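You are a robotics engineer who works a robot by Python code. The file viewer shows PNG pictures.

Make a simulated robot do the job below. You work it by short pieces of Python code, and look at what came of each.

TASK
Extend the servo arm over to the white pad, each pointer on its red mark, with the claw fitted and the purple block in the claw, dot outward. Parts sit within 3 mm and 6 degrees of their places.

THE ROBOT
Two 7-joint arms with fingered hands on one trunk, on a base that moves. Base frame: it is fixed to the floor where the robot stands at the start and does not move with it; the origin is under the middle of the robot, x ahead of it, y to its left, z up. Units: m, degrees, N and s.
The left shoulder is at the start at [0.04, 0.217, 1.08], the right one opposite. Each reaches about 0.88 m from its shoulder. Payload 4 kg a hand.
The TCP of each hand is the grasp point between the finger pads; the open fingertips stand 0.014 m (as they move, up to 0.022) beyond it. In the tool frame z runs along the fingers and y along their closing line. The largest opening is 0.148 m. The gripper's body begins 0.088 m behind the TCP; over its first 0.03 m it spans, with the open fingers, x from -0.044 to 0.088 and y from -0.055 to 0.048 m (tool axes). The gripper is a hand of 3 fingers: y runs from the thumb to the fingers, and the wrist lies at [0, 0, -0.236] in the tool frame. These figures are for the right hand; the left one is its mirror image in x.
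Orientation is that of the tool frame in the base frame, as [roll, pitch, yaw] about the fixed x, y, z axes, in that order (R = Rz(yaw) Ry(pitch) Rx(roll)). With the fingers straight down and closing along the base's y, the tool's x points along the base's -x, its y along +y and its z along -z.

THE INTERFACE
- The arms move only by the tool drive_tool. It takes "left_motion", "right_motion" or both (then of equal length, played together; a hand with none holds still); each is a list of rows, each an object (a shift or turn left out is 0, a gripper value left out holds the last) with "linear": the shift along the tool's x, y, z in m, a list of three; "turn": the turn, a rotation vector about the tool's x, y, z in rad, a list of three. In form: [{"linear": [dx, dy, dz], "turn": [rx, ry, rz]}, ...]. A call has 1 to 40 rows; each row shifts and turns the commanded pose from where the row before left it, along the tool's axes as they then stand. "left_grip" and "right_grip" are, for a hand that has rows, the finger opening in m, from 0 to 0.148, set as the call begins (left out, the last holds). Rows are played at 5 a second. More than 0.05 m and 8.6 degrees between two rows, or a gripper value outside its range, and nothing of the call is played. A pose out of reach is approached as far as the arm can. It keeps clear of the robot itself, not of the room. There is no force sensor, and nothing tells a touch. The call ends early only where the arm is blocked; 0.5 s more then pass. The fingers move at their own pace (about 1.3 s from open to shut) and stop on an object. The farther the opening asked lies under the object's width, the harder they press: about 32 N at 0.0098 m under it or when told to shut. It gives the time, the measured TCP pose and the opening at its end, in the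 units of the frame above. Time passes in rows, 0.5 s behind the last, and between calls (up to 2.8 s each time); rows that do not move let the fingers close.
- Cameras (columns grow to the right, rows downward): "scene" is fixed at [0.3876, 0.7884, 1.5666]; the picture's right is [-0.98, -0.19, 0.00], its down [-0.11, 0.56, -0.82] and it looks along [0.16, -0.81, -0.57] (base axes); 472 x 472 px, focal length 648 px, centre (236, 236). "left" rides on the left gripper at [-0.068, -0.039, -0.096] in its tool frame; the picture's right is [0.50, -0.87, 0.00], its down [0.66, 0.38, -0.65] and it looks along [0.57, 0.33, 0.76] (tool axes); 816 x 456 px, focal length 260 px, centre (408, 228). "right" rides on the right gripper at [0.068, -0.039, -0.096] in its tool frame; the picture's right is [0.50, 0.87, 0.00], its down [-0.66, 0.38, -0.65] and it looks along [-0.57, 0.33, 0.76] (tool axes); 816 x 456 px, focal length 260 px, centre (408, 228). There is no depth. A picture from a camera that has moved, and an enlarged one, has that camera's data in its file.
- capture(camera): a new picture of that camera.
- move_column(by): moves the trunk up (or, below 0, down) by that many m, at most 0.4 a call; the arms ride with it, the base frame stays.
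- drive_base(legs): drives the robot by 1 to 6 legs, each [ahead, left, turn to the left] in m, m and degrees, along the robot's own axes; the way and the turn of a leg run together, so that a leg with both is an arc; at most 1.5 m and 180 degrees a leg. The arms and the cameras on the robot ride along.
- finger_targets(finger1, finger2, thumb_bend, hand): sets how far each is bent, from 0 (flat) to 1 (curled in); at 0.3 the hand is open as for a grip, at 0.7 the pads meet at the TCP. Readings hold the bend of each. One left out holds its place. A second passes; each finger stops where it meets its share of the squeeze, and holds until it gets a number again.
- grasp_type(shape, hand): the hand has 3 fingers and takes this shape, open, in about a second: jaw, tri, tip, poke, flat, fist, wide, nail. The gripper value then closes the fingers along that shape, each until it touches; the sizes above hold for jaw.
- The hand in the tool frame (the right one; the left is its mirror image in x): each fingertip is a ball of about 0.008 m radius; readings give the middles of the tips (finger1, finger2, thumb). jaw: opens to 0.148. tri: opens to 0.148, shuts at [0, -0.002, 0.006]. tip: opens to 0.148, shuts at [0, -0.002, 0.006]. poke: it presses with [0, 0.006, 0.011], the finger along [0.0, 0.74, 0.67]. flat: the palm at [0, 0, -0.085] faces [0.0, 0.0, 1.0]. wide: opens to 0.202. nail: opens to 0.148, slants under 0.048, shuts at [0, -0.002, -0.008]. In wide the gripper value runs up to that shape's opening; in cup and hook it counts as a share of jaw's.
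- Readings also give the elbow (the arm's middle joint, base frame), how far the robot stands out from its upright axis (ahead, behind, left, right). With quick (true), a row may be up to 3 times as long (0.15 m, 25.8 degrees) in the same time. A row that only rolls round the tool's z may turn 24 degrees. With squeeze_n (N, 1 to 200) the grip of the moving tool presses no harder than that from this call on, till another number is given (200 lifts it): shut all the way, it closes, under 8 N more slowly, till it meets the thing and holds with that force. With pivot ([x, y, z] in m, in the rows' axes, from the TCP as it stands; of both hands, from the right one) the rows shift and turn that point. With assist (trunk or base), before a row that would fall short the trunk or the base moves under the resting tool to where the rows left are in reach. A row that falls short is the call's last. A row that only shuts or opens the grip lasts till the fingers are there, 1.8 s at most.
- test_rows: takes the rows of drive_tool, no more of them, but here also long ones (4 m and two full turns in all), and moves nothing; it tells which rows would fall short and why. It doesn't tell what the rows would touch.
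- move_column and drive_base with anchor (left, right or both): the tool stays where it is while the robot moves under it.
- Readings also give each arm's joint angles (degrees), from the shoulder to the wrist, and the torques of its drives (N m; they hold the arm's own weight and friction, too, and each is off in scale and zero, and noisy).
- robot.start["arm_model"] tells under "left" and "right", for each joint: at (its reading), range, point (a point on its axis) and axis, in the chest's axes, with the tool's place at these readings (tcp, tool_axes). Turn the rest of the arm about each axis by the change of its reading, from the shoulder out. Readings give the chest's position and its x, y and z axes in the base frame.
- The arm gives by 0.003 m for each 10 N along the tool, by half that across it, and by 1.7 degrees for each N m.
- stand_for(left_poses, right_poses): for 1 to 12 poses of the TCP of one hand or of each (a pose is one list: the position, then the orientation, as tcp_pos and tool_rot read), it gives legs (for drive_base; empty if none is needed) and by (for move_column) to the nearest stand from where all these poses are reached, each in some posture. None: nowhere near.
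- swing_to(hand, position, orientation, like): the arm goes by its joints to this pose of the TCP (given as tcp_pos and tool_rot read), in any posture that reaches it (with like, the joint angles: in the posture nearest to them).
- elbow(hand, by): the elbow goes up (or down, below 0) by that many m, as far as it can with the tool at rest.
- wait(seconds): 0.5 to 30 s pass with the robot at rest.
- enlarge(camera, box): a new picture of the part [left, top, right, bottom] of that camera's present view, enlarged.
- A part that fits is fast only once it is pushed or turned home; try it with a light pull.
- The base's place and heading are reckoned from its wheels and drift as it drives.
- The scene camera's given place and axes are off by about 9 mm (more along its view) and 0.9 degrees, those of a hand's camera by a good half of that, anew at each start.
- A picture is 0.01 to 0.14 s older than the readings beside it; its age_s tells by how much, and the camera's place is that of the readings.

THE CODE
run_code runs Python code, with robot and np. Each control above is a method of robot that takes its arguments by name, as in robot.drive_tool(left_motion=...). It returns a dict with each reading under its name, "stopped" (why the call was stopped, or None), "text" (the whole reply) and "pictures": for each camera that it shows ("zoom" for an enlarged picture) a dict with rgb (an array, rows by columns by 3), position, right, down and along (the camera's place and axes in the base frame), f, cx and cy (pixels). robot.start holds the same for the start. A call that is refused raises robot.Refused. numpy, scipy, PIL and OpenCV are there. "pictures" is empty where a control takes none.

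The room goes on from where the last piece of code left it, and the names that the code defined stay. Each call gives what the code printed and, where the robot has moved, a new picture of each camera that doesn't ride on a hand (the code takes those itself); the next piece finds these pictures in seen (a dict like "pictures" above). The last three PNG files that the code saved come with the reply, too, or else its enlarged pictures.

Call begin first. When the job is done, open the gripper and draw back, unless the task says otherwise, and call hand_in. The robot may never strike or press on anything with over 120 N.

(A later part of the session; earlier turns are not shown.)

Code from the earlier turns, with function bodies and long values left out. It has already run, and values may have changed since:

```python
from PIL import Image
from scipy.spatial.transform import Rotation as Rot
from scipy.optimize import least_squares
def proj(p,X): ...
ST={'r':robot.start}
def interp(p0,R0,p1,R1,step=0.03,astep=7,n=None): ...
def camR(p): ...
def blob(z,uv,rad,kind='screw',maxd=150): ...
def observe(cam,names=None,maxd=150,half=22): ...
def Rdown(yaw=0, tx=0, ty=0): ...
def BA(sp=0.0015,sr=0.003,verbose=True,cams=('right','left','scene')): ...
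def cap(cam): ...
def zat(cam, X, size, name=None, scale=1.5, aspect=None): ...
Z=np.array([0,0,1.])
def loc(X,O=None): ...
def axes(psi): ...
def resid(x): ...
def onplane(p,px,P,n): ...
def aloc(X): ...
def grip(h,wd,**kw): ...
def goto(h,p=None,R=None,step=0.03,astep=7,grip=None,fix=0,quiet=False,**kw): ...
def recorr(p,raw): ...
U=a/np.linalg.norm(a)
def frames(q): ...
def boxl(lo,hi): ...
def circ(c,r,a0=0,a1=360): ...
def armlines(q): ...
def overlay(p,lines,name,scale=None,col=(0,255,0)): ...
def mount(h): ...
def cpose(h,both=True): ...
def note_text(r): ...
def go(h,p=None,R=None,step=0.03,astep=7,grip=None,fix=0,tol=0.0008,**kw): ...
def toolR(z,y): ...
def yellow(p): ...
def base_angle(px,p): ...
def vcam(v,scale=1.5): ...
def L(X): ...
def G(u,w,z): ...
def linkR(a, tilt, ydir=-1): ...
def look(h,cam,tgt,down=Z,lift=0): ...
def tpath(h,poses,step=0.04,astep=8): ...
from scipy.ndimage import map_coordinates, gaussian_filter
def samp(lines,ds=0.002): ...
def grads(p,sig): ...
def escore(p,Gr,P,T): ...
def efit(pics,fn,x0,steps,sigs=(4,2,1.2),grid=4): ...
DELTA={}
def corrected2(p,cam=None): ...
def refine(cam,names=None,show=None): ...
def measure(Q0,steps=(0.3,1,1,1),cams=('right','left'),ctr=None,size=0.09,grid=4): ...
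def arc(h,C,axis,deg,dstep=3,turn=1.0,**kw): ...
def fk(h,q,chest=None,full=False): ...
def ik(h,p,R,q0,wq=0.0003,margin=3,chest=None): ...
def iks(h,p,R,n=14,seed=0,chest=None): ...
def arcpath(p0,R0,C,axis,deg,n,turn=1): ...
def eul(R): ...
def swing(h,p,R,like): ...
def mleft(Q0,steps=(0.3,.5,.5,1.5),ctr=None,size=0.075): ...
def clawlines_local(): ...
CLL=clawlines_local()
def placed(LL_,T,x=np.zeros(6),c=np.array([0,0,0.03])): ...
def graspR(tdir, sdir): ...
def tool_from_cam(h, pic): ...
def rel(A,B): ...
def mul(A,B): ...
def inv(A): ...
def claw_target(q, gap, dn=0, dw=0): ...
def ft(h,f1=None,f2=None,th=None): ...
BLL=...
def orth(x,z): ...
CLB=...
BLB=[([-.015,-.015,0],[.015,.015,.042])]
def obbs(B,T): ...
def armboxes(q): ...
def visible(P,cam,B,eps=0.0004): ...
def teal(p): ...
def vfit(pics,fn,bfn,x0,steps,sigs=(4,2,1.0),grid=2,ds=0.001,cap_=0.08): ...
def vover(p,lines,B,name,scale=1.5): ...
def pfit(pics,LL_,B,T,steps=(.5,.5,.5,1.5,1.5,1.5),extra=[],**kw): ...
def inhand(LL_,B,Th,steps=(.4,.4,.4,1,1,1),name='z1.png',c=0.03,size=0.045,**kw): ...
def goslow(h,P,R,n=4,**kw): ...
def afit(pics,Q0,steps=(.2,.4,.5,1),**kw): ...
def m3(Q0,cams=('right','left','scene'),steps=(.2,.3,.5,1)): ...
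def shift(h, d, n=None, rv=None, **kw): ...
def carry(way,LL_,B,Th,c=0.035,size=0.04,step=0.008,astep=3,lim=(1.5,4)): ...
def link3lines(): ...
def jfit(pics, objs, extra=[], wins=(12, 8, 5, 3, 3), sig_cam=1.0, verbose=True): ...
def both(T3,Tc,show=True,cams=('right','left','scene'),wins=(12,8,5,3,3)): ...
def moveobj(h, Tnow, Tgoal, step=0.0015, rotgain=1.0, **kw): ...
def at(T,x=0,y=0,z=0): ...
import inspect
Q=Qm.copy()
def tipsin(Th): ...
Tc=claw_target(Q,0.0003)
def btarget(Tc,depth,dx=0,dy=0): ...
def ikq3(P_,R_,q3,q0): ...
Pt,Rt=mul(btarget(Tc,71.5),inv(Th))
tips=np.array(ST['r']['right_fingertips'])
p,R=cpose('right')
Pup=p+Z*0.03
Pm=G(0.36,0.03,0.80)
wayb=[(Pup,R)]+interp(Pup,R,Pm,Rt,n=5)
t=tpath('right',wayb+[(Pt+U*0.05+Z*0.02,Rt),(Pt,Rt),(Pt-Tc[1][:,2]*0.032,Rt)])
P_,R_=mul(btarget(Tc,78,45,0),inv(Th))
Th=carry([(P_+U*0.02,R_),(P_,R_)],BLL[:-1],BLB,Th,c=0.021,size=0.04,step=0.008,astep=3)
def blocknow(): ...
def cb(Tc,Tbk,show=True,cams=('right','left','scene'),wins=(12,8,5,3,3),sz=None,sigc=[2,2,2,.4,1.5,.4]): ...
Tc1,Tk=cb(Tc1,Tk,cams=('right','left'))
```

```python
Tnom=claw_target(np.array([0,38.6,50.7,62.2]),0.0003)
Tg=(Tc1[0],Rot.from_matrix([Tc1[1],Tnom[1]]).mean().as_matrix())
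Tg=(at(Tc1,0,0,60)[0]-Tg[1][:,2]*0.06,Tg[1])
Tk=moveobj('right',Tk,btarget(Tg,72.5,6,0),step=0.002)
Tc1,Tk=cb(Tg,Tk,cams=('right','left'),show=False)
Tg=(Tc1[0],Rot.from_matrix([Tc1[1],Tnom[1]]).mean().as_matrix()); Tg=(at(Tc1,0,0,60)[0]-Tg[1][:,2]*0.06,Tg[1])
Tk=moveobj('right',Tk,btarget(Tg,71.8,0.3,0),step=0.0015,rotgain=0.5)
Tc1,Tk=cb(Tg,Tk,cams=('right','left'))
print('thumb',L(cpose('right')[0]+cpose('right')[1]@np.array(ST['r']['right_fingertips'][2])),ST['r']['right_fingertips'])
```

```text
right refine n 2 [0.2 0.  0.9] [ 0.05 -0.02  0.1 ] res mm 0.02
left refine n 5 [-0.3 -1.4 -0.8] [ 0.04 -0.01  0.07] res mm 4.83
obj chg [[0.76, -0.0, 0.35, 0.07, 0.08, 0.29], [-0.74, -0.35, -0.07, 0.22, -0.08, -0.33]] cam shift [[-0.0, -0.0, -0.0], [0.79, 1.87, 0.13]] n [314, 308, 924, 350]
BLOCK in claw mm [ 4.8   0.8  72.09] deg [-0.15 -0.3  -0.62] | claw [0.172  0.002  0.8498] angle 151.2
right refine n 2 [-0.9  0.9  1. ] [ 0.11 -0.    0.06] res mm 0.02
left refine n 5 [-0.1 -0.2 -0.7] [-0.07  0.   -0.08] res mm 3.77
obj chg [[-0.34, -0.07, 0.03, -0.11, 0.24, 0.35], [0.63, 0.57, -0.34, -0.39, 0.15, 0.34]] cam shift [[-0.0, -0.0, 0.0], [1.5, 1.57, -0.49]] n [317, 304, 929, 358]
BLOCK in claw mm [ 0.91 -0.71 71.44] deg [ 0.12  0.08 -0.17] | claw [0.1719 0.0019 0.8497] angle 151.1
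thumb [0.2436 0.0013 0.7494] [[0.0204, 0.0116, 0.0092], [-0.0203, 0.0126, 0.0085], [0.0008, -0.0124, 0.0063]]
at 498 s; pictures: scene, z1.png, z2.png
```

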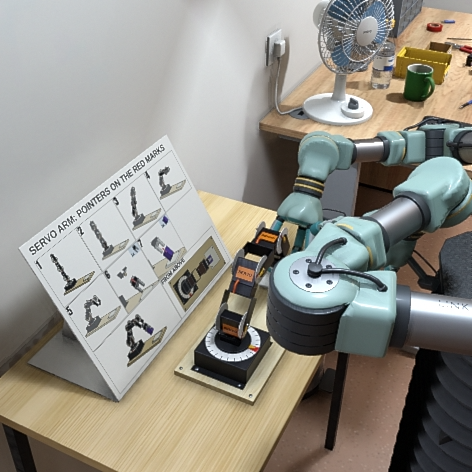

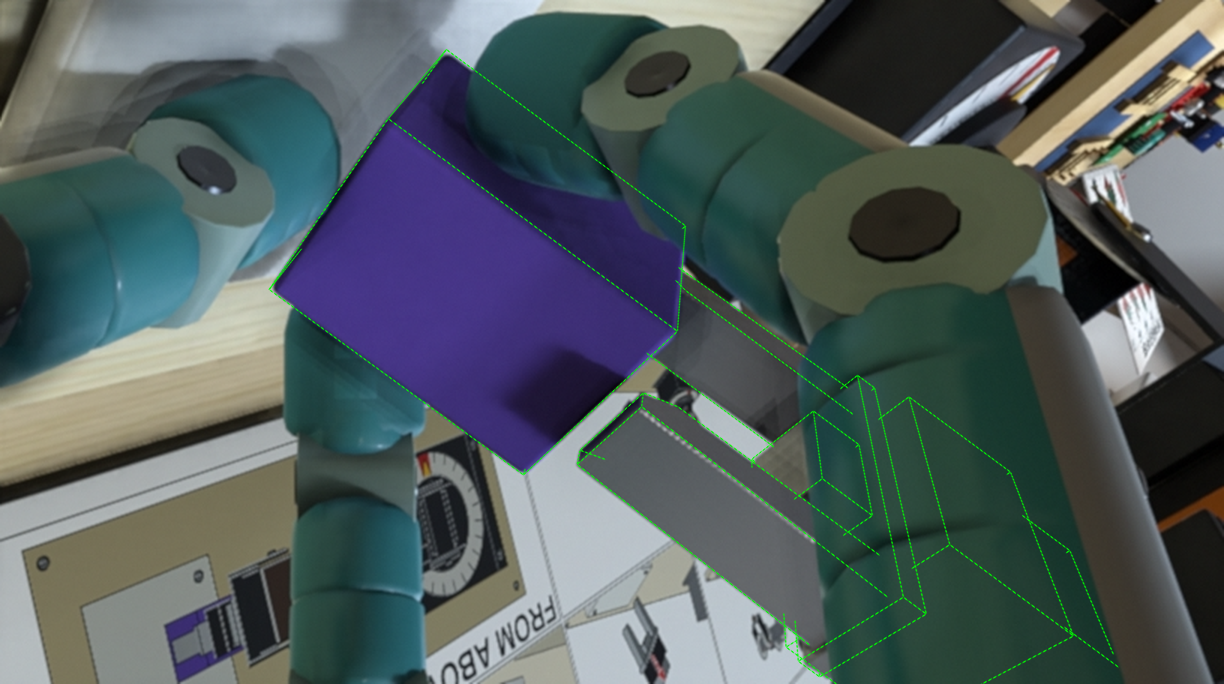

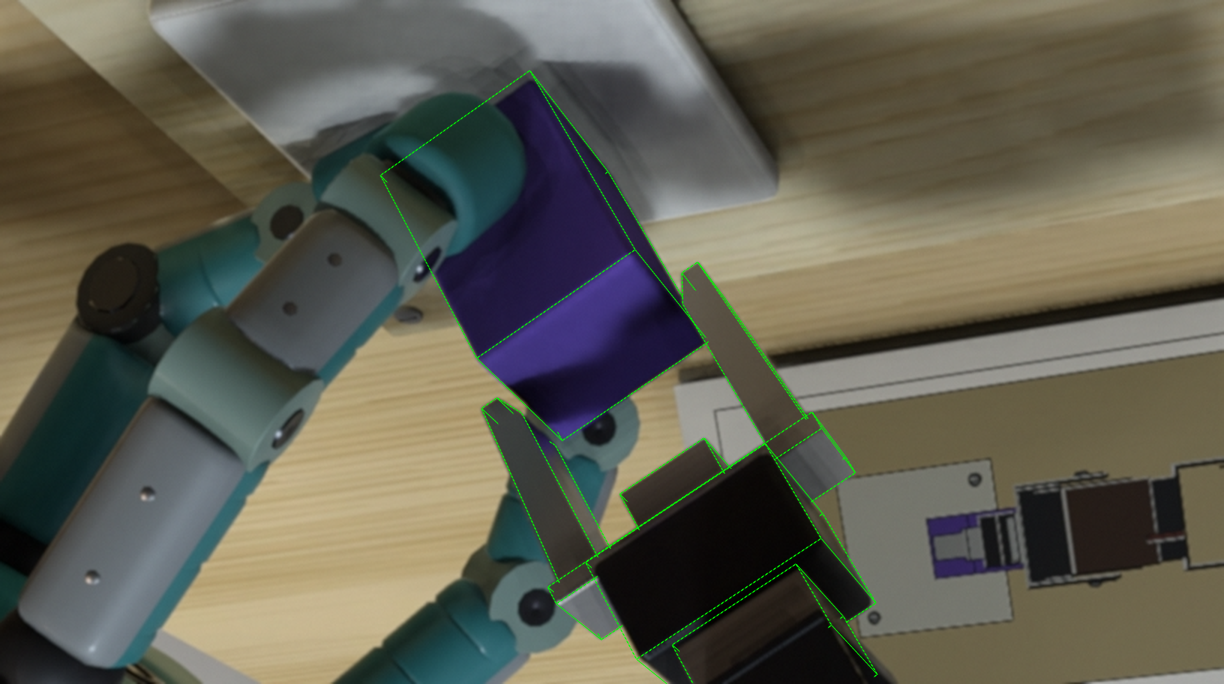

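```python
def gfix(Tc1):
    R=Rot.from_matrix([Tc1[1],Tnom[1]]).mean([0.7,0.3]).as_matrix(); return (at(Tc1,0,0,60)[0]-R[:,2]*0.06,R)
def handseat():
    c0=cap('right'); T=inhand(BLL[:-1],BLB,Th,c=0.021,size=0.04,name='z3.png'); d=rel(Th,T); print('  seat change mm',((d[0]+d[1]@[0,0,0.028]-[0,0,0.028])*1000).round(2),'deg',np.degrees(Rot.from_matrix(d[1]).as_rotvec()).round(2))
for dep in (66,62):
    Tg=gfix(Tc1)
    Tk=moveobj('right',Tk,btarget(Tg,dep,0,0),step=0.0012,rotgain=0.3)
    Tc1,Tk=cb(Tg,Tk,cams=('right','left'),show=(dep==62))
print(ST['r']['right_fingertips'])
```

```text
right refine n 2 [-1.3  0.6  0.5] [0.1  0.01 0.09] res mm 0.01
left refine n 3 [-0.1 -0.7 -0.6] [-0.01  0.02 -0.01] res mm 0.05
obj chg [[0.17, -0.01, 0.09, -0.12, 0.11, 0.16], [0.36, -0.48, 0.83, -0.03, -0.01, -0.34]] cam shift [[-0.0, -0.0, 0.0], [0.79, 1.68, -0.05]] n [347, 303, 954, 337]
BLOCK in claw mm [-0.77 -0.49 66.74] deg [ 0.14  0.05 -0.48] | claw [0.1722 0.0018 0.8498] angle 151.1
right refine n 2 [0.  0.3 0.8] [ 0.03 -0.01  0.07] res mm 0.02
left refine n 3 [-0.2 -0.8 -0.6] [-0.02  0.02 -0.01] res mm 0.06
obj chg [[-0.15, 0.4, -0.31, 0.18, 0.26, 0.35], [-0.22, 0.07, -1.08, 0.03, 0.07, -0.06]] cam shift [[-0.0, -0.0, -0.0], [0.39, 1.9, 0.33]] n [383, 274, 892, 337]
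BLOCK in claw mm [-0.06  0.01 61.23] deg [-0.08 -0.17 -0.61] | claw [0.172  0.0013 0.85  ] angle 151.0
[[0.0204, 0.0116, 0.0092], [-0.0203, 0.0126, 0.0085], [0.0008, -0.0124, 0.0063]]
at 501 s; pictures: scene, z1.png, z2.png
```

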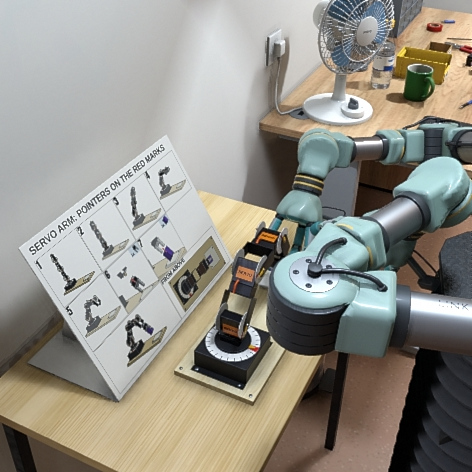

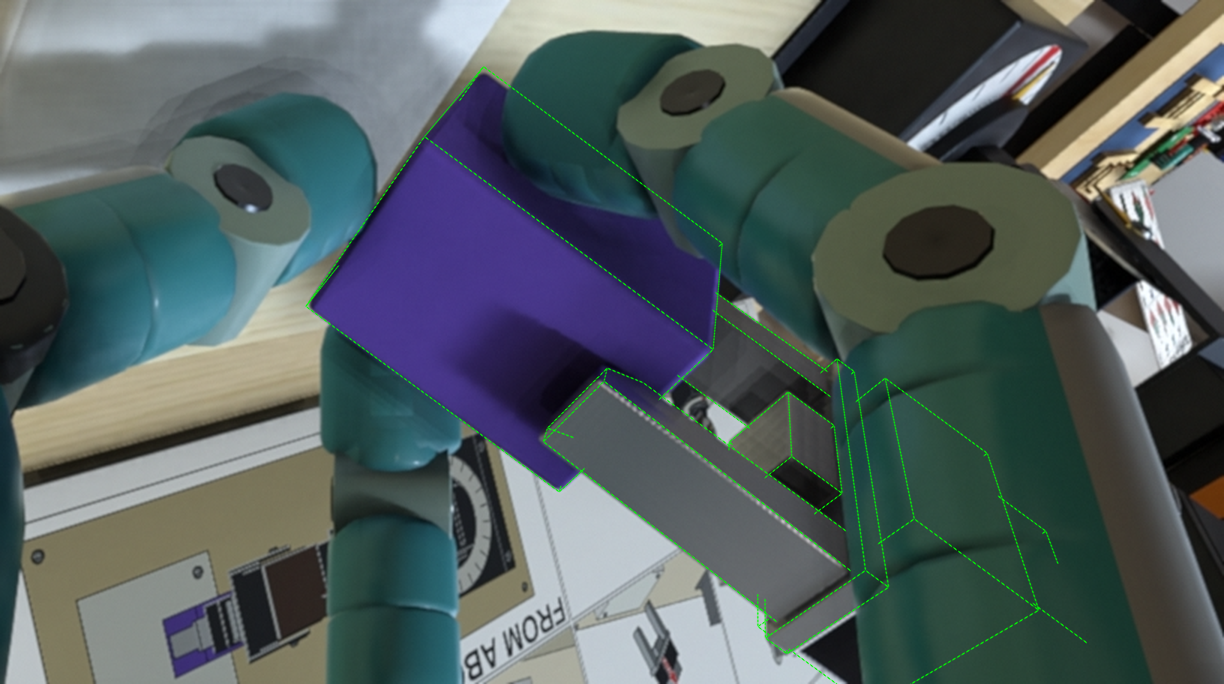

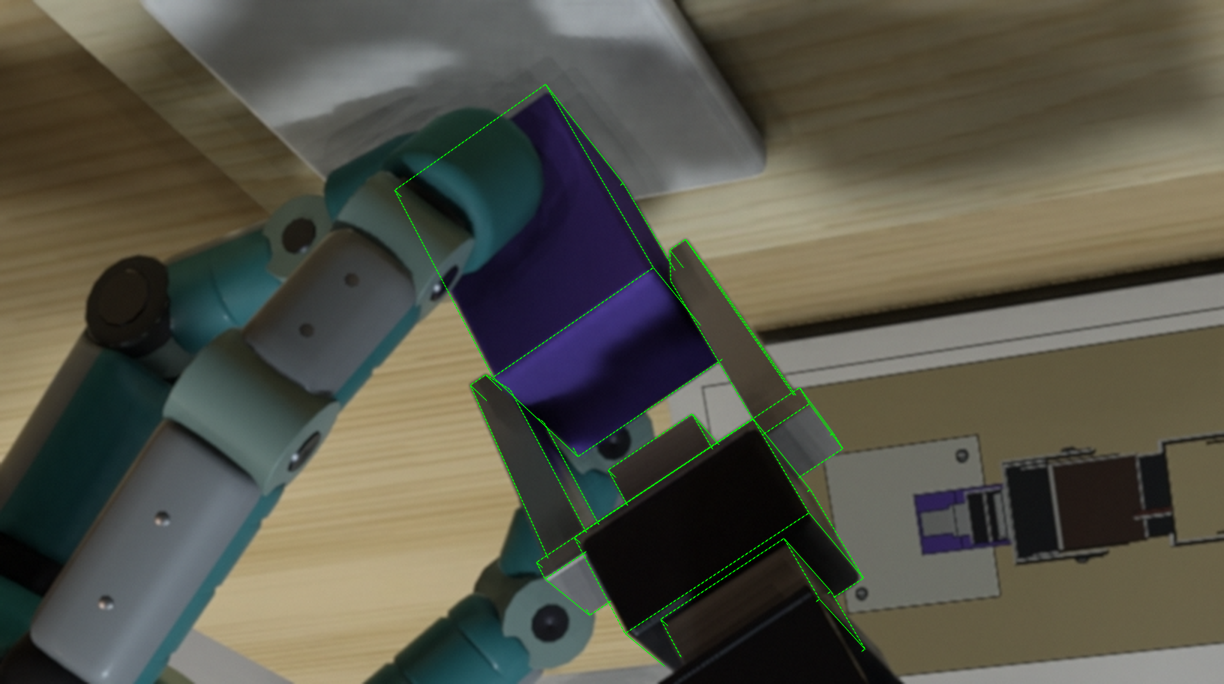

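```python
for dep in (56,50.5,45.5):
    Tg=gfix(Tc1)
    Tk=moveobj('right',Tk,btarget(Tg,dep,0,0),step=0.0012,rotgain=0.2)
    Tc1,Tk=cb(Tg,Tk,cams=('right','left'),show=True)
    print(ST['r']['right_fingertips'],ST['r']['right_joint torques'])
    d=rel(Tc1,Tk)[0]*1000
    if abs(d[2]-dep)>1.8 or np.linalg.norm(at(Tc1,0,0,60)[0]-at(Tg,0,0,60)[0])>0.002: print('HALT'); break
handseat()
```

```text
right refine n 3 [ 0.2  1.  -0.3] [-0.02  0.03  0.03] res mm 0.02
left refine n 3 [-0.1 -0.8 -0.6] [-0.01  0.02 -0.01] res mm 0.06
obj chg [[0.15, 0.04, 0.4, 0.02, 0.14, 0.47], [-0.34, 0.17, -0.16, -0.96, -0.28, -0.04]] cam shift [[-0.0, -0.0, 0.0], [0.96, 0.96, -0.24]] n [552, 300, 881, 334]
BLOCK in claw mm [-0.11  0.32 55.44] deg [-0.36  0.81 -0.81] | claw [0.1725 0.0013 0.8498] angle 151.0
[[0.0204, 0.0116, 0.0092], [-0.0203, 0.0126, 0.0085], [0.0008, -0.0124, 0.0063]] [13.32, 8.33, 5.64, 1.53, 0.26, -0.09, 0.08]
right refine n 3 [-0.6  1.4 -0.9] [0.01 0.05 0.11] res mm 0.01
left refine n 3 [-0.1 -0.8 -0.6] [-0.01  0.02 -0.01] res mm 0.06
obj chg [[-0.03, 0.06, -0.18, 0.03, 0.12, 0.33], [0.16, -0.16, 0.43, -0.25, -0.01, -0.08]] cam shift [[-0.0, -0.0, 0.0], [1.25, 0.73, -0.17]] n [574, 304, 880, 290]
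BLOCK in claw mm [-0.23 -0.19 51.11] deg [-0.33  0.9  -0.81] | claw [0.1725 0.0012 0.8501] angle 151.0
[[0.0204, 0.0116, 0.0092], [-0.0203, 0.0126, 0.0085], [0.0008, -0.0124, 0.0063]] [13.47, 8.75, 5.84, 1.84, 0.23, -0.09, 0.08]
right refine n 1 [-0.5  0.2  0.7] [ 0.18 -0.    0.12] res mm 0.01
left refine n 3 [-0.2 -0.8 -0.6] [-0.01  0.02 -0.02] res mm 0.06
obj chg [[0.93, 1.46, 0.38, -0.04, 0.06, 0.44], [-0.23, 1.13, 0.03, 0.03, 0.37, 5.01]] cam shift [[0.0, 2.98, 0.0], [-0.42, 0.09, -0.08]] n [539, 242, 847, 307]
BLOCK in claw mm [ 0.14 -1.27 45.13] deg [0.18 0.76 4.18] | claw [ 0.1736 -0.0002  0.8502] angle 151.1
[[0.0204, 0.0116, 0.0092], [-0.021, 0.0108, 0.008], [0.0008, -0.0124, 0.0063]] [13.7, 8.95, 6.06, 1.86, 0.28, -0.09, 0.08]
pose change [-0.6526  0.6282  0.2962 -2.1399  0.0466 -0.2294]
[[0.0204, 0.0116, 0.0092], [-0.021, 0.0108, 0.008], [0.0008, -0.0124, 0.0063]]
  seat change mm [-0.68  0.54  0.33] deg [-2.14  0.05 -0.23]
at 505 s; pictures: scene, z1.png, z2.png, z3.png
```

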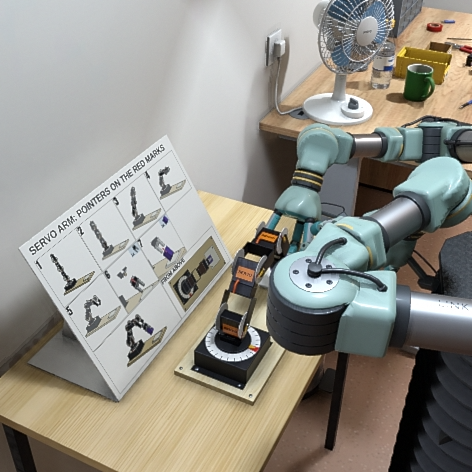

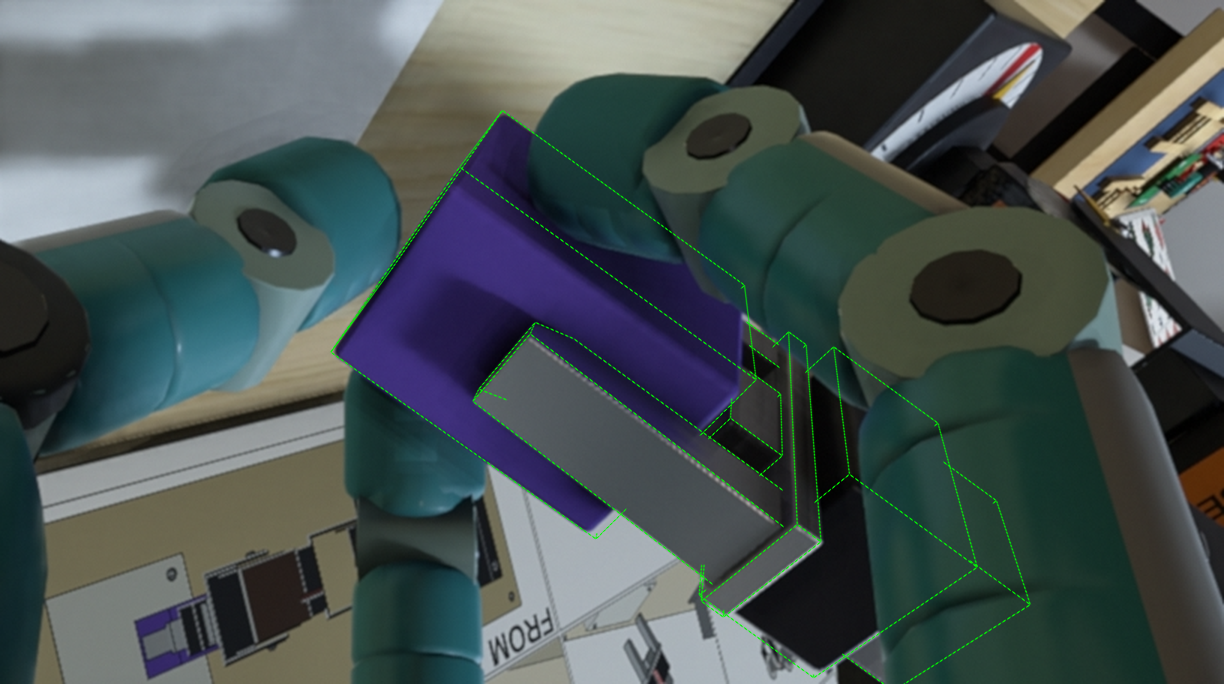

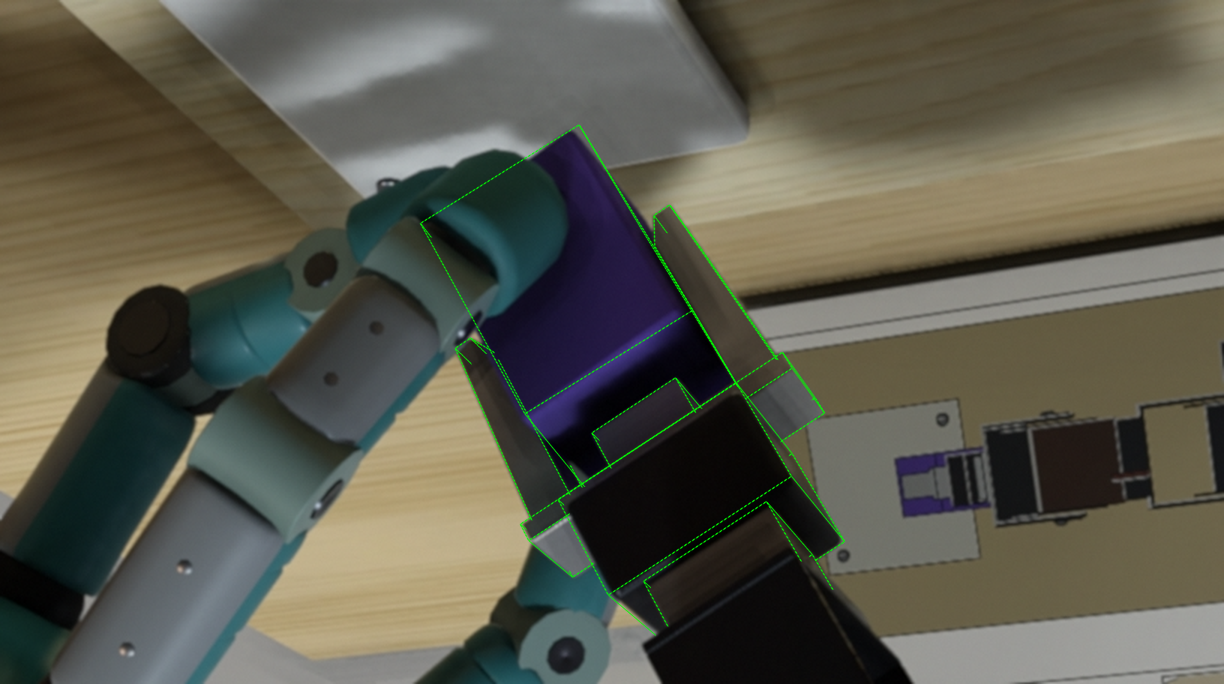

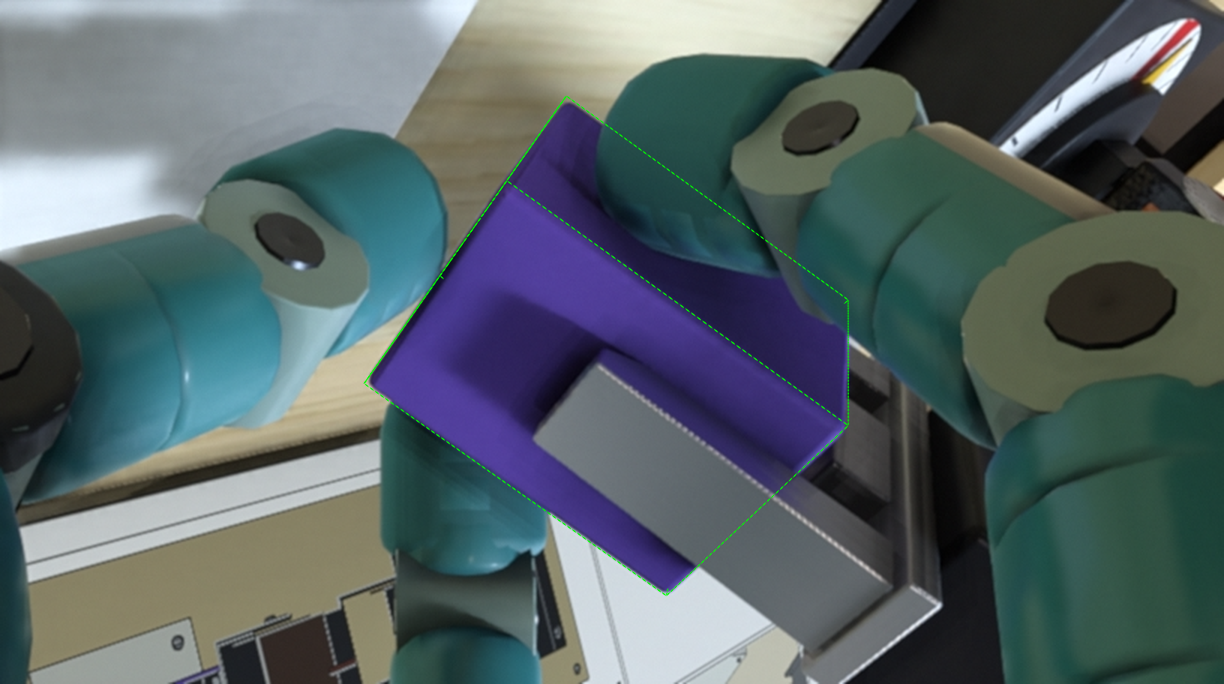

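```python
src=inspect.getsource(jfit).replace("+[x/pri*2])","+[np.tile(x/pri*2/10,100)])")
exec(src)
Th=inhand(BLL[:-1],BLB,Th,c=0.021,size=0.04,name='z3.png')
refine('right')
Tc1,Tk=cb(Tg,blocknow(),cams=('right','left'),wins=(8,5,3,3))
Qn=mleft(Q)
```

```text
pose change [-0.649   0.6299  0.2954 -2.1417  0.0562 -0.2281]
[[0.0204, 0.0116, 0.0092], [-0.021, 0.0108, 0.008], [0.0008, -0.0124, 0.0063]]
right refine n 1 [-0.5  0.2  0.7] [ 0.18 -0.    0.12] res mm 0.01
right refine n 1 [-0.5  0.2  0.7] [ 0.18 -0.    0.12] res mm 0.01
left refine n 3 [-0.2 -0.9 -0.6] [-0.01  0.02 -0.01] res mm 0.06
obj chg [[0.68, -1.13, 0.05, -0.47, 0.17, 0.07], [0.13, -0.53, 0.02, 0.13, 0.23, -0.24]] cam shift [[-0.0, 0.0, 0.0], [1.28, -0.38, -0.44]] n [466, 339, 818, 258]
BLOCK in claw mm [-0.04 -1.43 46.94] deg [0.56 1.07 0.12] | claw [0.1733 0.0024 0.8504] angle 151.0
left refine n 3 [-0.2 -0.8 -0.6] [-0.01  0.02 -0.02] res mm 0.06
Q [ 0.5385 38.2644 51.4033 61.3493]
at 505 s; pictures: z3.png, z2.png, z1.png
```

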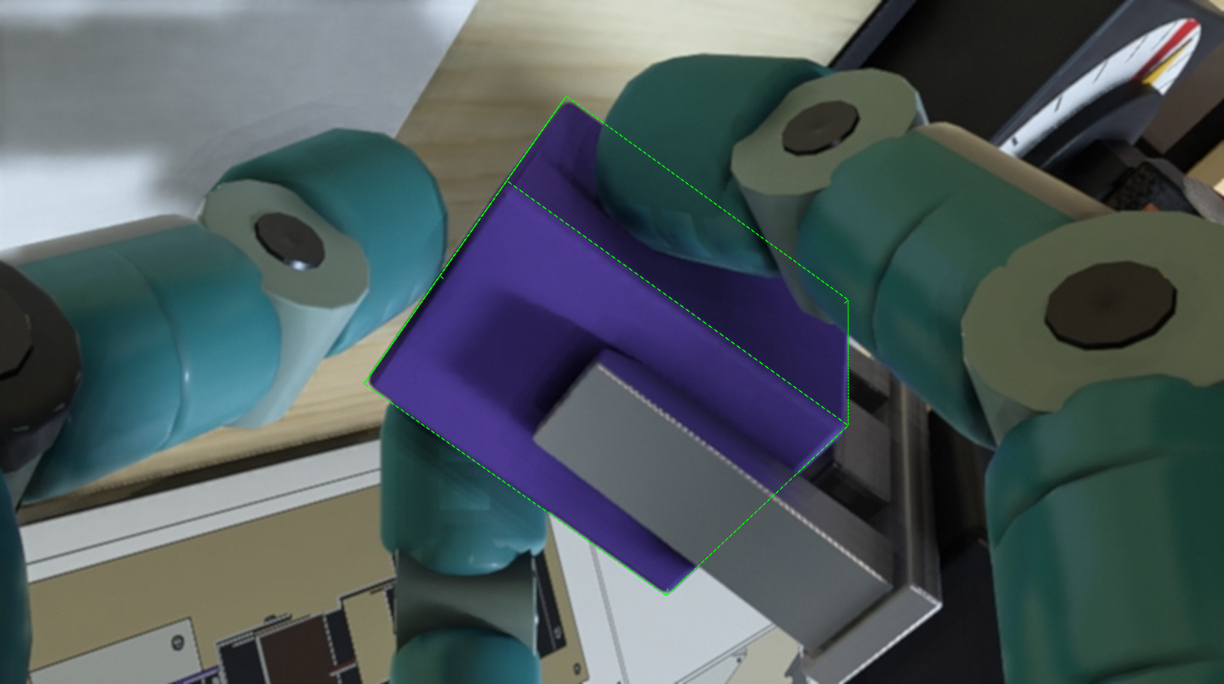

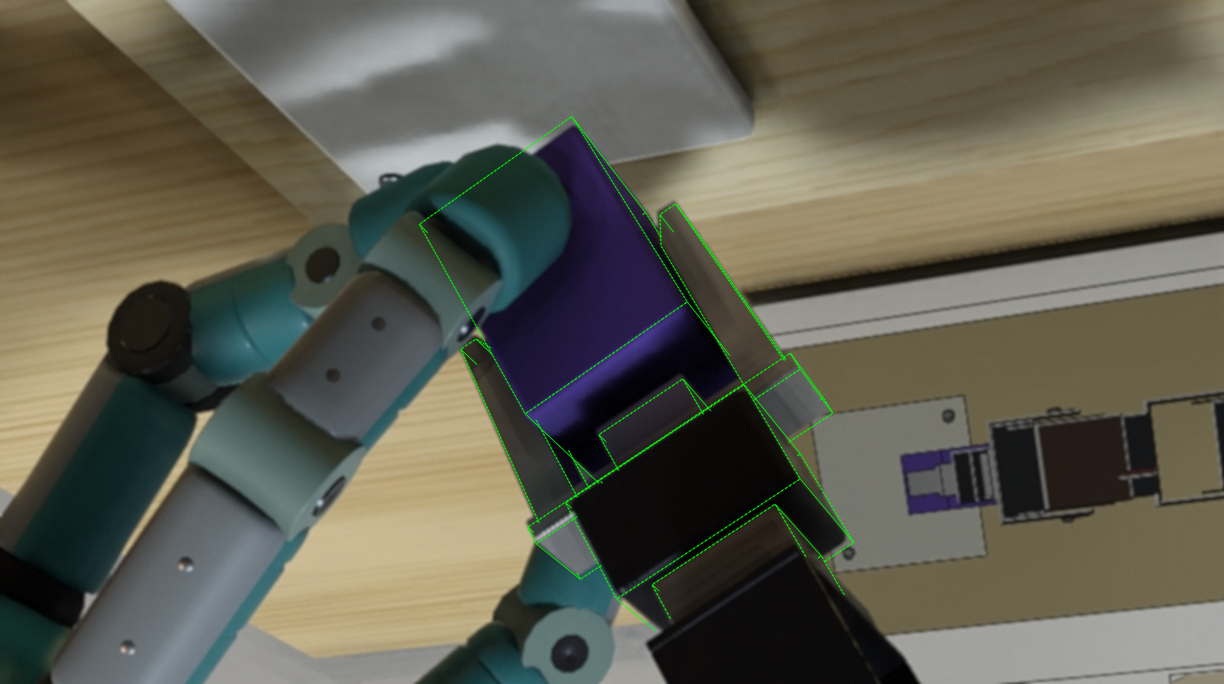

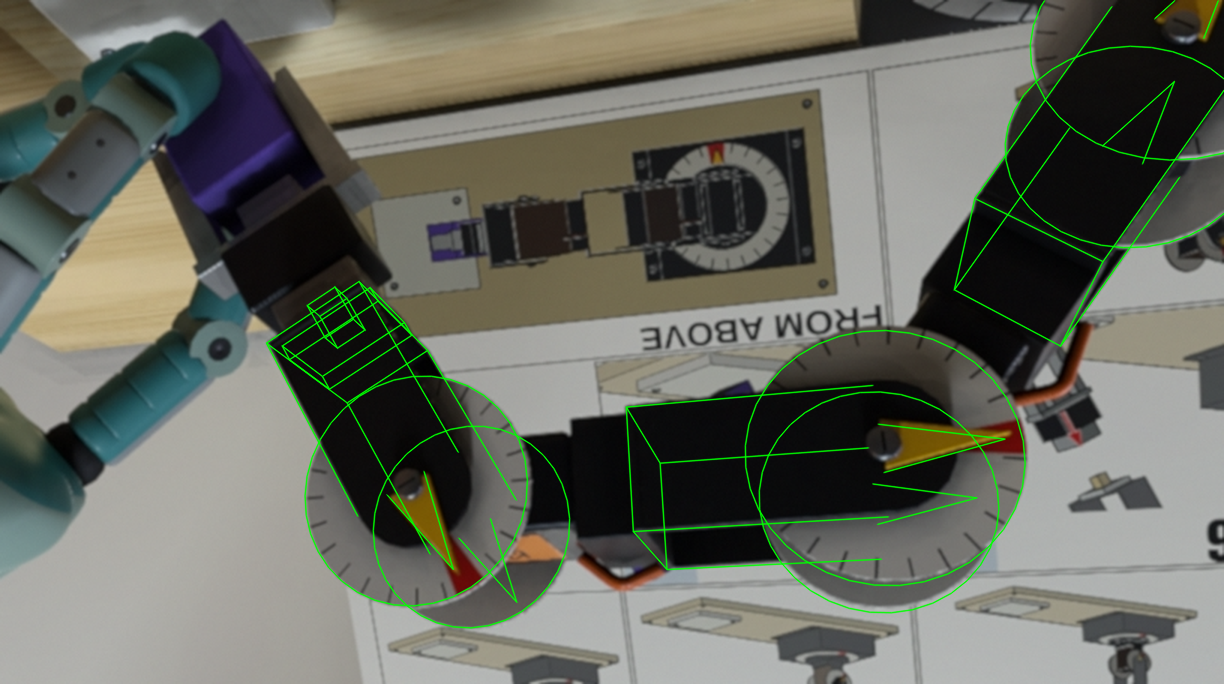

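```python
def cb2(Tc,Tk,show=True,wins=(12,8,5,4,3,3),sigb=[1,3,3,1,2,1]):
    ctr=(at(Tc,0,0,55)[0]+at(Tk,0,0,15)[0])/2
    pics=[zat('left',ctr,0.055),zat('right',ctr,0.047)]
    ex=armboxes(Q)
    (Tc,Tk),CC=jfit(pics,[dict(lines=CLL,boxes=CLB,T=Tc,sig=[2,.3,2,.3,1.5,.3]),dict(lines=BLL[:-1],boxes=BLB,T=Tk,sig=[3,2,3,2,2,1])],ex,wins=wins,sig_cam=3)
    Tq=(Tk[0],np.stack([Tk[1][:,1],-Tk[1][:,0],Tk[1][:,2]],1)); d=rel(Tc,Tq)
    print('BLOCK in claw mm',(d[0]*1000).round(2),'deg',np.degrees(Rot.from_matrix(d[1]).as_rotvec()).round(2),'| claw',L(Tc[0]),'angle %.1f'%np.degrees(np.arctan2(Tc[1][:,2]@U,Tc[1][2,2])))
    if show:
        for p,nm in zip(CC,('z2.png','z1.png')): vover(p,placed(CLL,Tc)+placed(BLL[:-1],Tk),obbs(CLB,Tc)+obbs(BLB,Tk)+ex,nm,1.5)
    return Tc,Tk
DELTA.pop('right',None); refine('left')
pl=zat('left',at(Tg,0,0,40)[0],0.055)
Tcl=pfit([pl],CLL,CLB,Tg,(.4,.01,.4,.01,.7,.01),extra=obbs(BLB,btarget(Tg,46))+armboxes(Q))
Tc1,Tk=cb2(Tcl,btarget(Tcl,46))
Tc1,Tk=cb2(Tc1,Tk)
```

```text
left refine n 3 [-0.2 -0.8 -0.6] [-0.01  0.02 -0.02] res mm 0.06
pose change [ 1.2189 -1.7182  1.5009 -3.4013  0.0242  0.6241]
obj chg [[0.07, 0.21, 0.4, 0.16, -0.11, -0.09], [1.63, 0.02, -0.13, -1.06, 3.52, 3.14]] cam shift [[0.0, -0.0, 0.0], [1.11, 1.4, -0.31]] n [867, 308, 439, 232]
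BLOCK in claw mm [ 0.04 -1.71 45.47] deg [3.36 1.17 3.22] | claw [0.1747 0.0045 0.8491] angle 151.3
obj chg [[-0.02, 0.25, -0.18, 0.15, -0.01, -0.14], [0.24, -0.36, 0.65, -0.23, -0.1, -3.05]] cam shift [[0.0, -0.0, -0.0], [-0.07, 0.27, -0.21]] n [843, 240, 416, 334]
BLOCK in claw mm [-0.26 -2.13 46.29] deg [3.06 1.5  0.31] | claw [0.1746 0.0042 0.8492] angle 151.3
at 505 s; pictures: z2.png, z1.png
```

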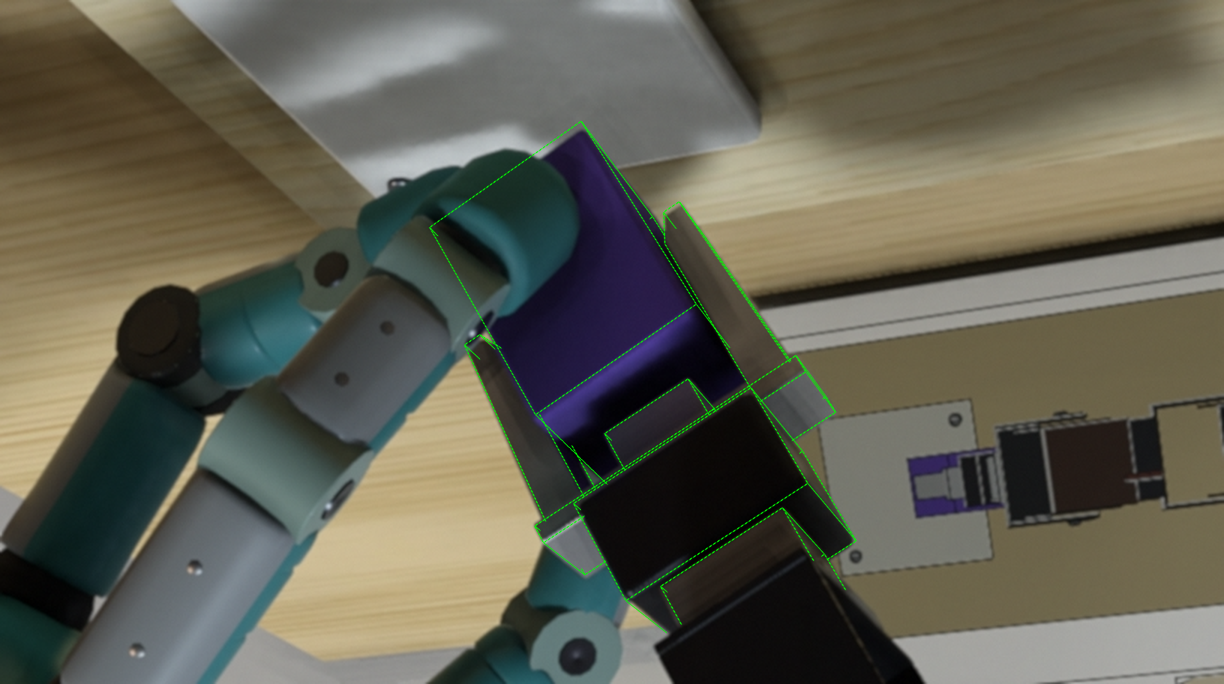

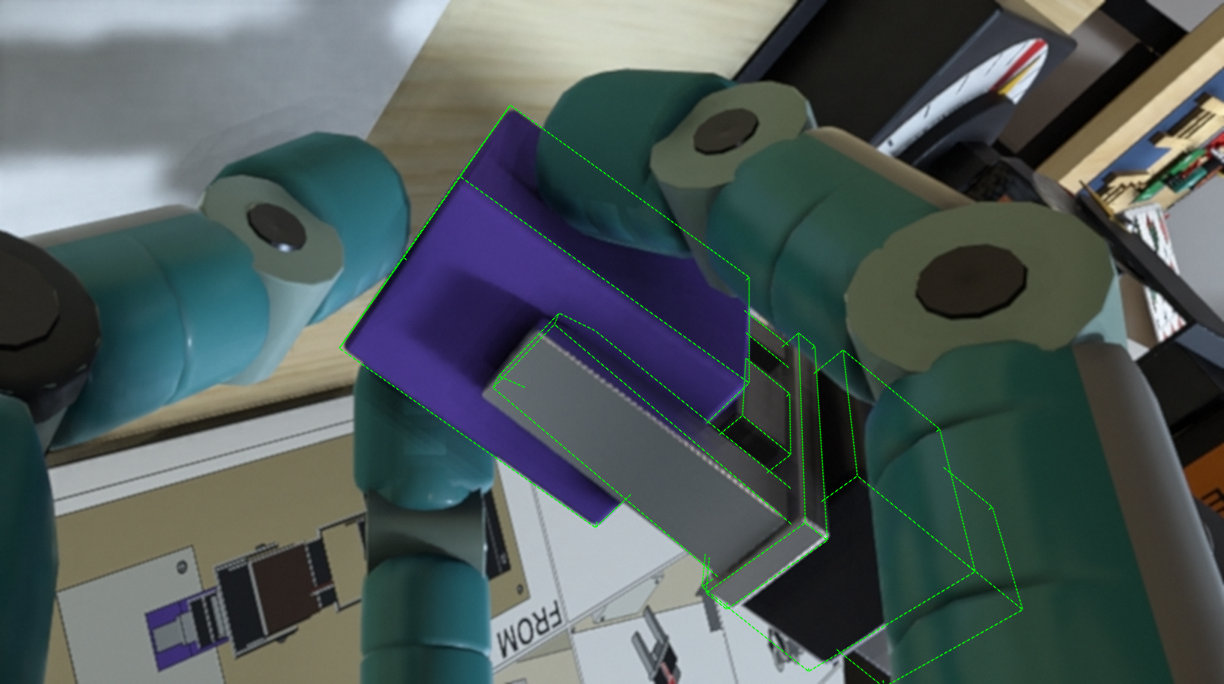

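```python
def matches(p,g,m,P,D,T,B,win):
    H,Wd=m.shape
    X=T[0]+P@T[1].T; a=proj(p,X); t=proj(p,X+(D@T[1].T)*1e-4)-a; ln=np.linalg.norm(t,axis=1); t/=ln[:,None]+1e-12; nn=np.stack([-t[:,1],t[:,0]],1); ai=a.astype(int)
    ok=(a[:,0]>win+2)&(a[:,0]<Wd-win-3)&(a[:,1]>win+2)&(a[:,1]<H-win-3)&visible(X,p['position'],B)&~m[np.clip(ai[:,1],0,H-1),np.clip(ai[:,0],0,Wd-1)]&((X-p['position'])@p['along']>0.02)
    if ok.sum()==0: return None
    a,nn,t=a[ok],nn[ok],t[ok]; ks=np.arange(-win,win+.01,0.5); c=a[:,None]+nn[:,None]*ks[None,:,None]-0.5; sn=0; st=0
    for k in range(3):
        gx=map_coordinates(g[0][...,k],[c[...,1],c[...,0]],order=1); gy=map_coordinates(g[1][...,k],[c[...,1],c[...,0]],order=1)
        sn=sn+(gx*nn[:,:1]+gy*nn[:,1:])**2; st=st+(gx*t[:,:1]+gy*t[:,1:])**2
    s=np.sqrt(sn); sc=(s-np.sqrt(st))*np.exp(-0.5*(ks/win)**2); b=sc.argmax(1); r_=np.arange(len(b)); v=sc[r_,b]; good=(b>0)&(b<len(ks)-1)&(v>0.012)
    return P[ok][good],(a+nn*ks[b][:,None])[good],nn[good],np.sqrt(v[good]/(v[good]+0.05))
def cfit(dep,cams=('left','right'),T0=None,wins=(10,8,5,4,3,3),show=True,y0=0,rx0=0,sizes={'left':0.05,'right':0.047,'scene':0.05},lines=None):
    T0=Tref if T0 is None else T0; lines=BLL[:-1] if lines is None else lines
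    ctr=at(T0,0,0,(55+dep+15)/2)[0]
    pics=[dict(zat(c,ctr,sizes[c]),scale=1) for c in cams]; Gs=[grads(p,1.0) for p in pics]; masks=[teal(p) for p in pics]
    S=[samp(CLL,0.0006173),samp(lines,0.0006173)]; ex=armboxes(Q)
    pri=np.array([1,.1,1,.1,.7,.1]+[.15,2,3,2,.3,.3]+[.1,.1,.1,.03,.03,.03]+[1.5,1.5,1.5,.2,.2,.2]*(len(pics)-1))*3
    x=np.zeros(len(pri))
    def Ts(x):
        Tc_=(T0[0]+T0[1]@x[:3]/1000,T0[1]@Rot.from_rotvec(np.radians(x[3:6])).as_matrix())
        Tq=(at(Tc_,x[6],x[7]+y0,x[8]+dep)[0],Tc_[1]@Rot.from_rotvec(np.radians(x[9:12]+[rx0,0,0])).as_matrix()); return [Tc_,btarget(Tq,0)]
    def cams_(x):
        out=[]
        for j,p in enumerate(pics):
            d=x[12+6*j:18+6*j]; M=Rot.from_rotvec(np.radians(d[3:])).as_matrix()
            out.append(dict(p,position=ctr+M@(p['position']-ctr)+d[:3]/1000,right=M@p['right'],down=M@p['down'],along=M@p['along']))
        return out
    for win in wins:
        TT=Ts(x); CC=cams_(x); B=ex+obbs(CLB,TT[0])+obbs(BLB,TT[1]); M=[]
        for j in range(len(pics)):
            for i in range(2):
                m=matches(CC[j],Gs[j],masks[j],*S[i],TT[i],B,win)
                if m is not None: M.append((j,i)+m)
        def res(x):
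            TT=Ts(x); CC=cams_(x)
            return np.concatenate([w_*np.sum((proj(CC[j],TT[i][0]+P@TT[i][1].T)-tg)*nn,1) for j,i,P,tg,nn,w_ in M]+[np.tile(x/pri,100)])
        x=least_squares(res,x,loss='cauchy',f_scale=max(1.0,win/4),max_nfev=25).x
    TT=Ts(x)
    print('BLOCK x %.2f y %.2f depth %.2f rx %.2f ry %.2f rz %.2f'%(x[6],x[7]+y0,x[8]+dep,x[9]+rx0,x[10],x[11]),'| claw',x[:6].round(2),'tip',(L(at(TT[0],0,0,60)[0])*1000).round(1),'cams',x[18:].round(2))
    if show:
        for p,nm in zip(cams_(x),('z2.png','z1.png','z3.png')): vover(p,placed(CLL,TT[0])+placed(lines,TT[1]),obbs(CLB,TT[0])+obbs(BLB,TT[1])+ex,nm,1.5)
    return TT
Tref=claw_target(np.array([0,38.6,50.7,61.8]),0.0003); Tref=(G(0.1728,0.0010,0.8500),Tref[1])
for dep,y0 in ((46,0),(45,-1),(45,1)):
    Tc1,Tk=cfit(dep,y0=y0)
```

```text
BLOCK x -0.19 y 1.45 depth 45.50 rx -0.19 ry 0.73 rz 0.22 | claw [ 0.71 -0.01 -0.65  0.01  0.19  0.07] tip [202.3   1.  798.5] cams [0.19 2.6  1.95 0.08 0.04 0.05]
BLOCK x -0.18 y 1.42 depth 45.50 rx -0.19 ry 0.71 rz 0.22 | claw [ 0.71 -0.01 -0.64  0.    0.2   0.07] tip [202.3   1.  798.5] cams [0.2  2.6  1.93 0.07 0.03 0.08]
BLOCK x -0.21 y 2.25 depth 45.16 rx -0.44 ry 0.62 rz 0.32 | claw [ 0.69 -0.01 -0.7   0.02  0.23  0.07] tip [202.3   1.  798.5] cams [0.68 3.1  2.01 0.1  0.04 0.05]
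at 505 s; pictures: z2.png, z1.png
```

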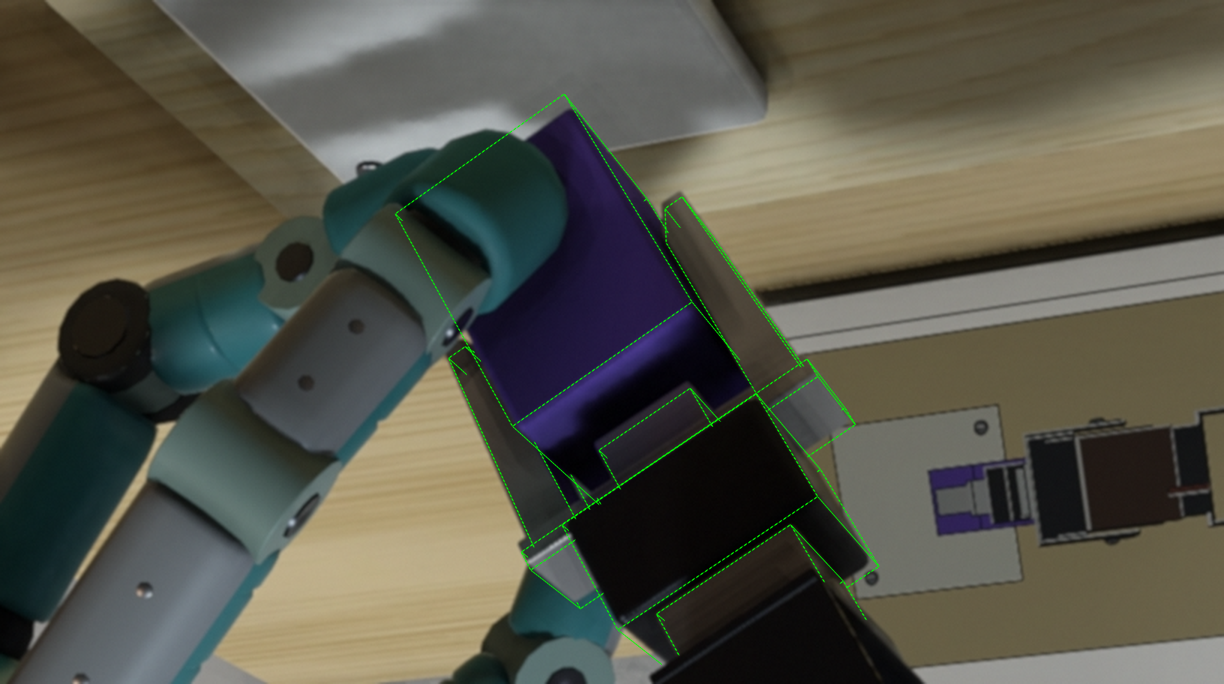

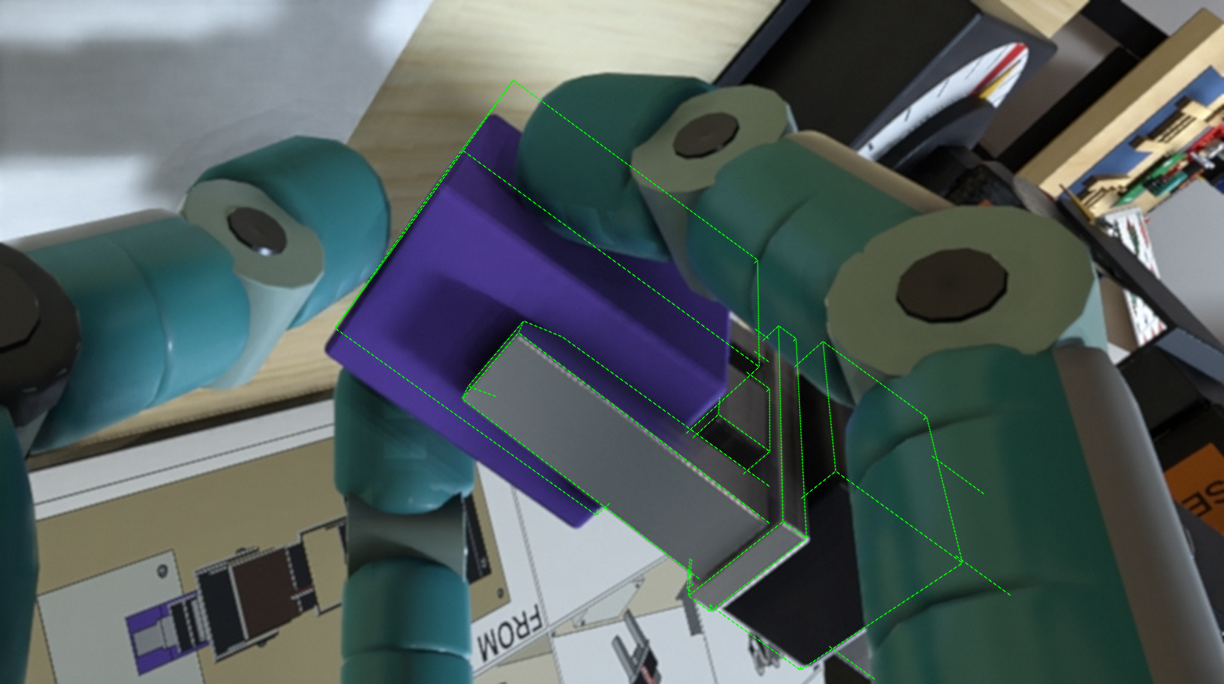

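```python
src=inspect.getsource(cfit).replace("for win in wins:","for it,win in enumerate((14,8,4)+tuple(wins)):").replace("for i in range(2):","for i in range(1 if it<3 else 2):")
exec(src)
for dep,y0 in ((46,-1.3),(46,0)):
    Tc1,Tk=cfit(dep,y0=y0,wins=(14,10,6,4,3,3))
```

```text
BLOCK x -0.07 y -1.71 depth 45.75 rx -0.13 ry 0.68 rz 0.08 | claw [ 0.73 -0.01 -0.61  0.    0.2   0.06] tip [202.3   1.  798.5] cams [-0.27  2.12  1.96  0.05  0.09  0.06]
BLOCK x -0.00 y -1.55 depth 45.94 rx 0.14 ry 0.91 rz 0.11 | claw [ 0.91  0.01  0.76 -0.01  0.02  0.1 ] tip [203.    1.  797.3] cams [-0.72  1.23  0.72  0.05  0.06  0.11]
at 505 s; pictures: z2.png, z1.png
```

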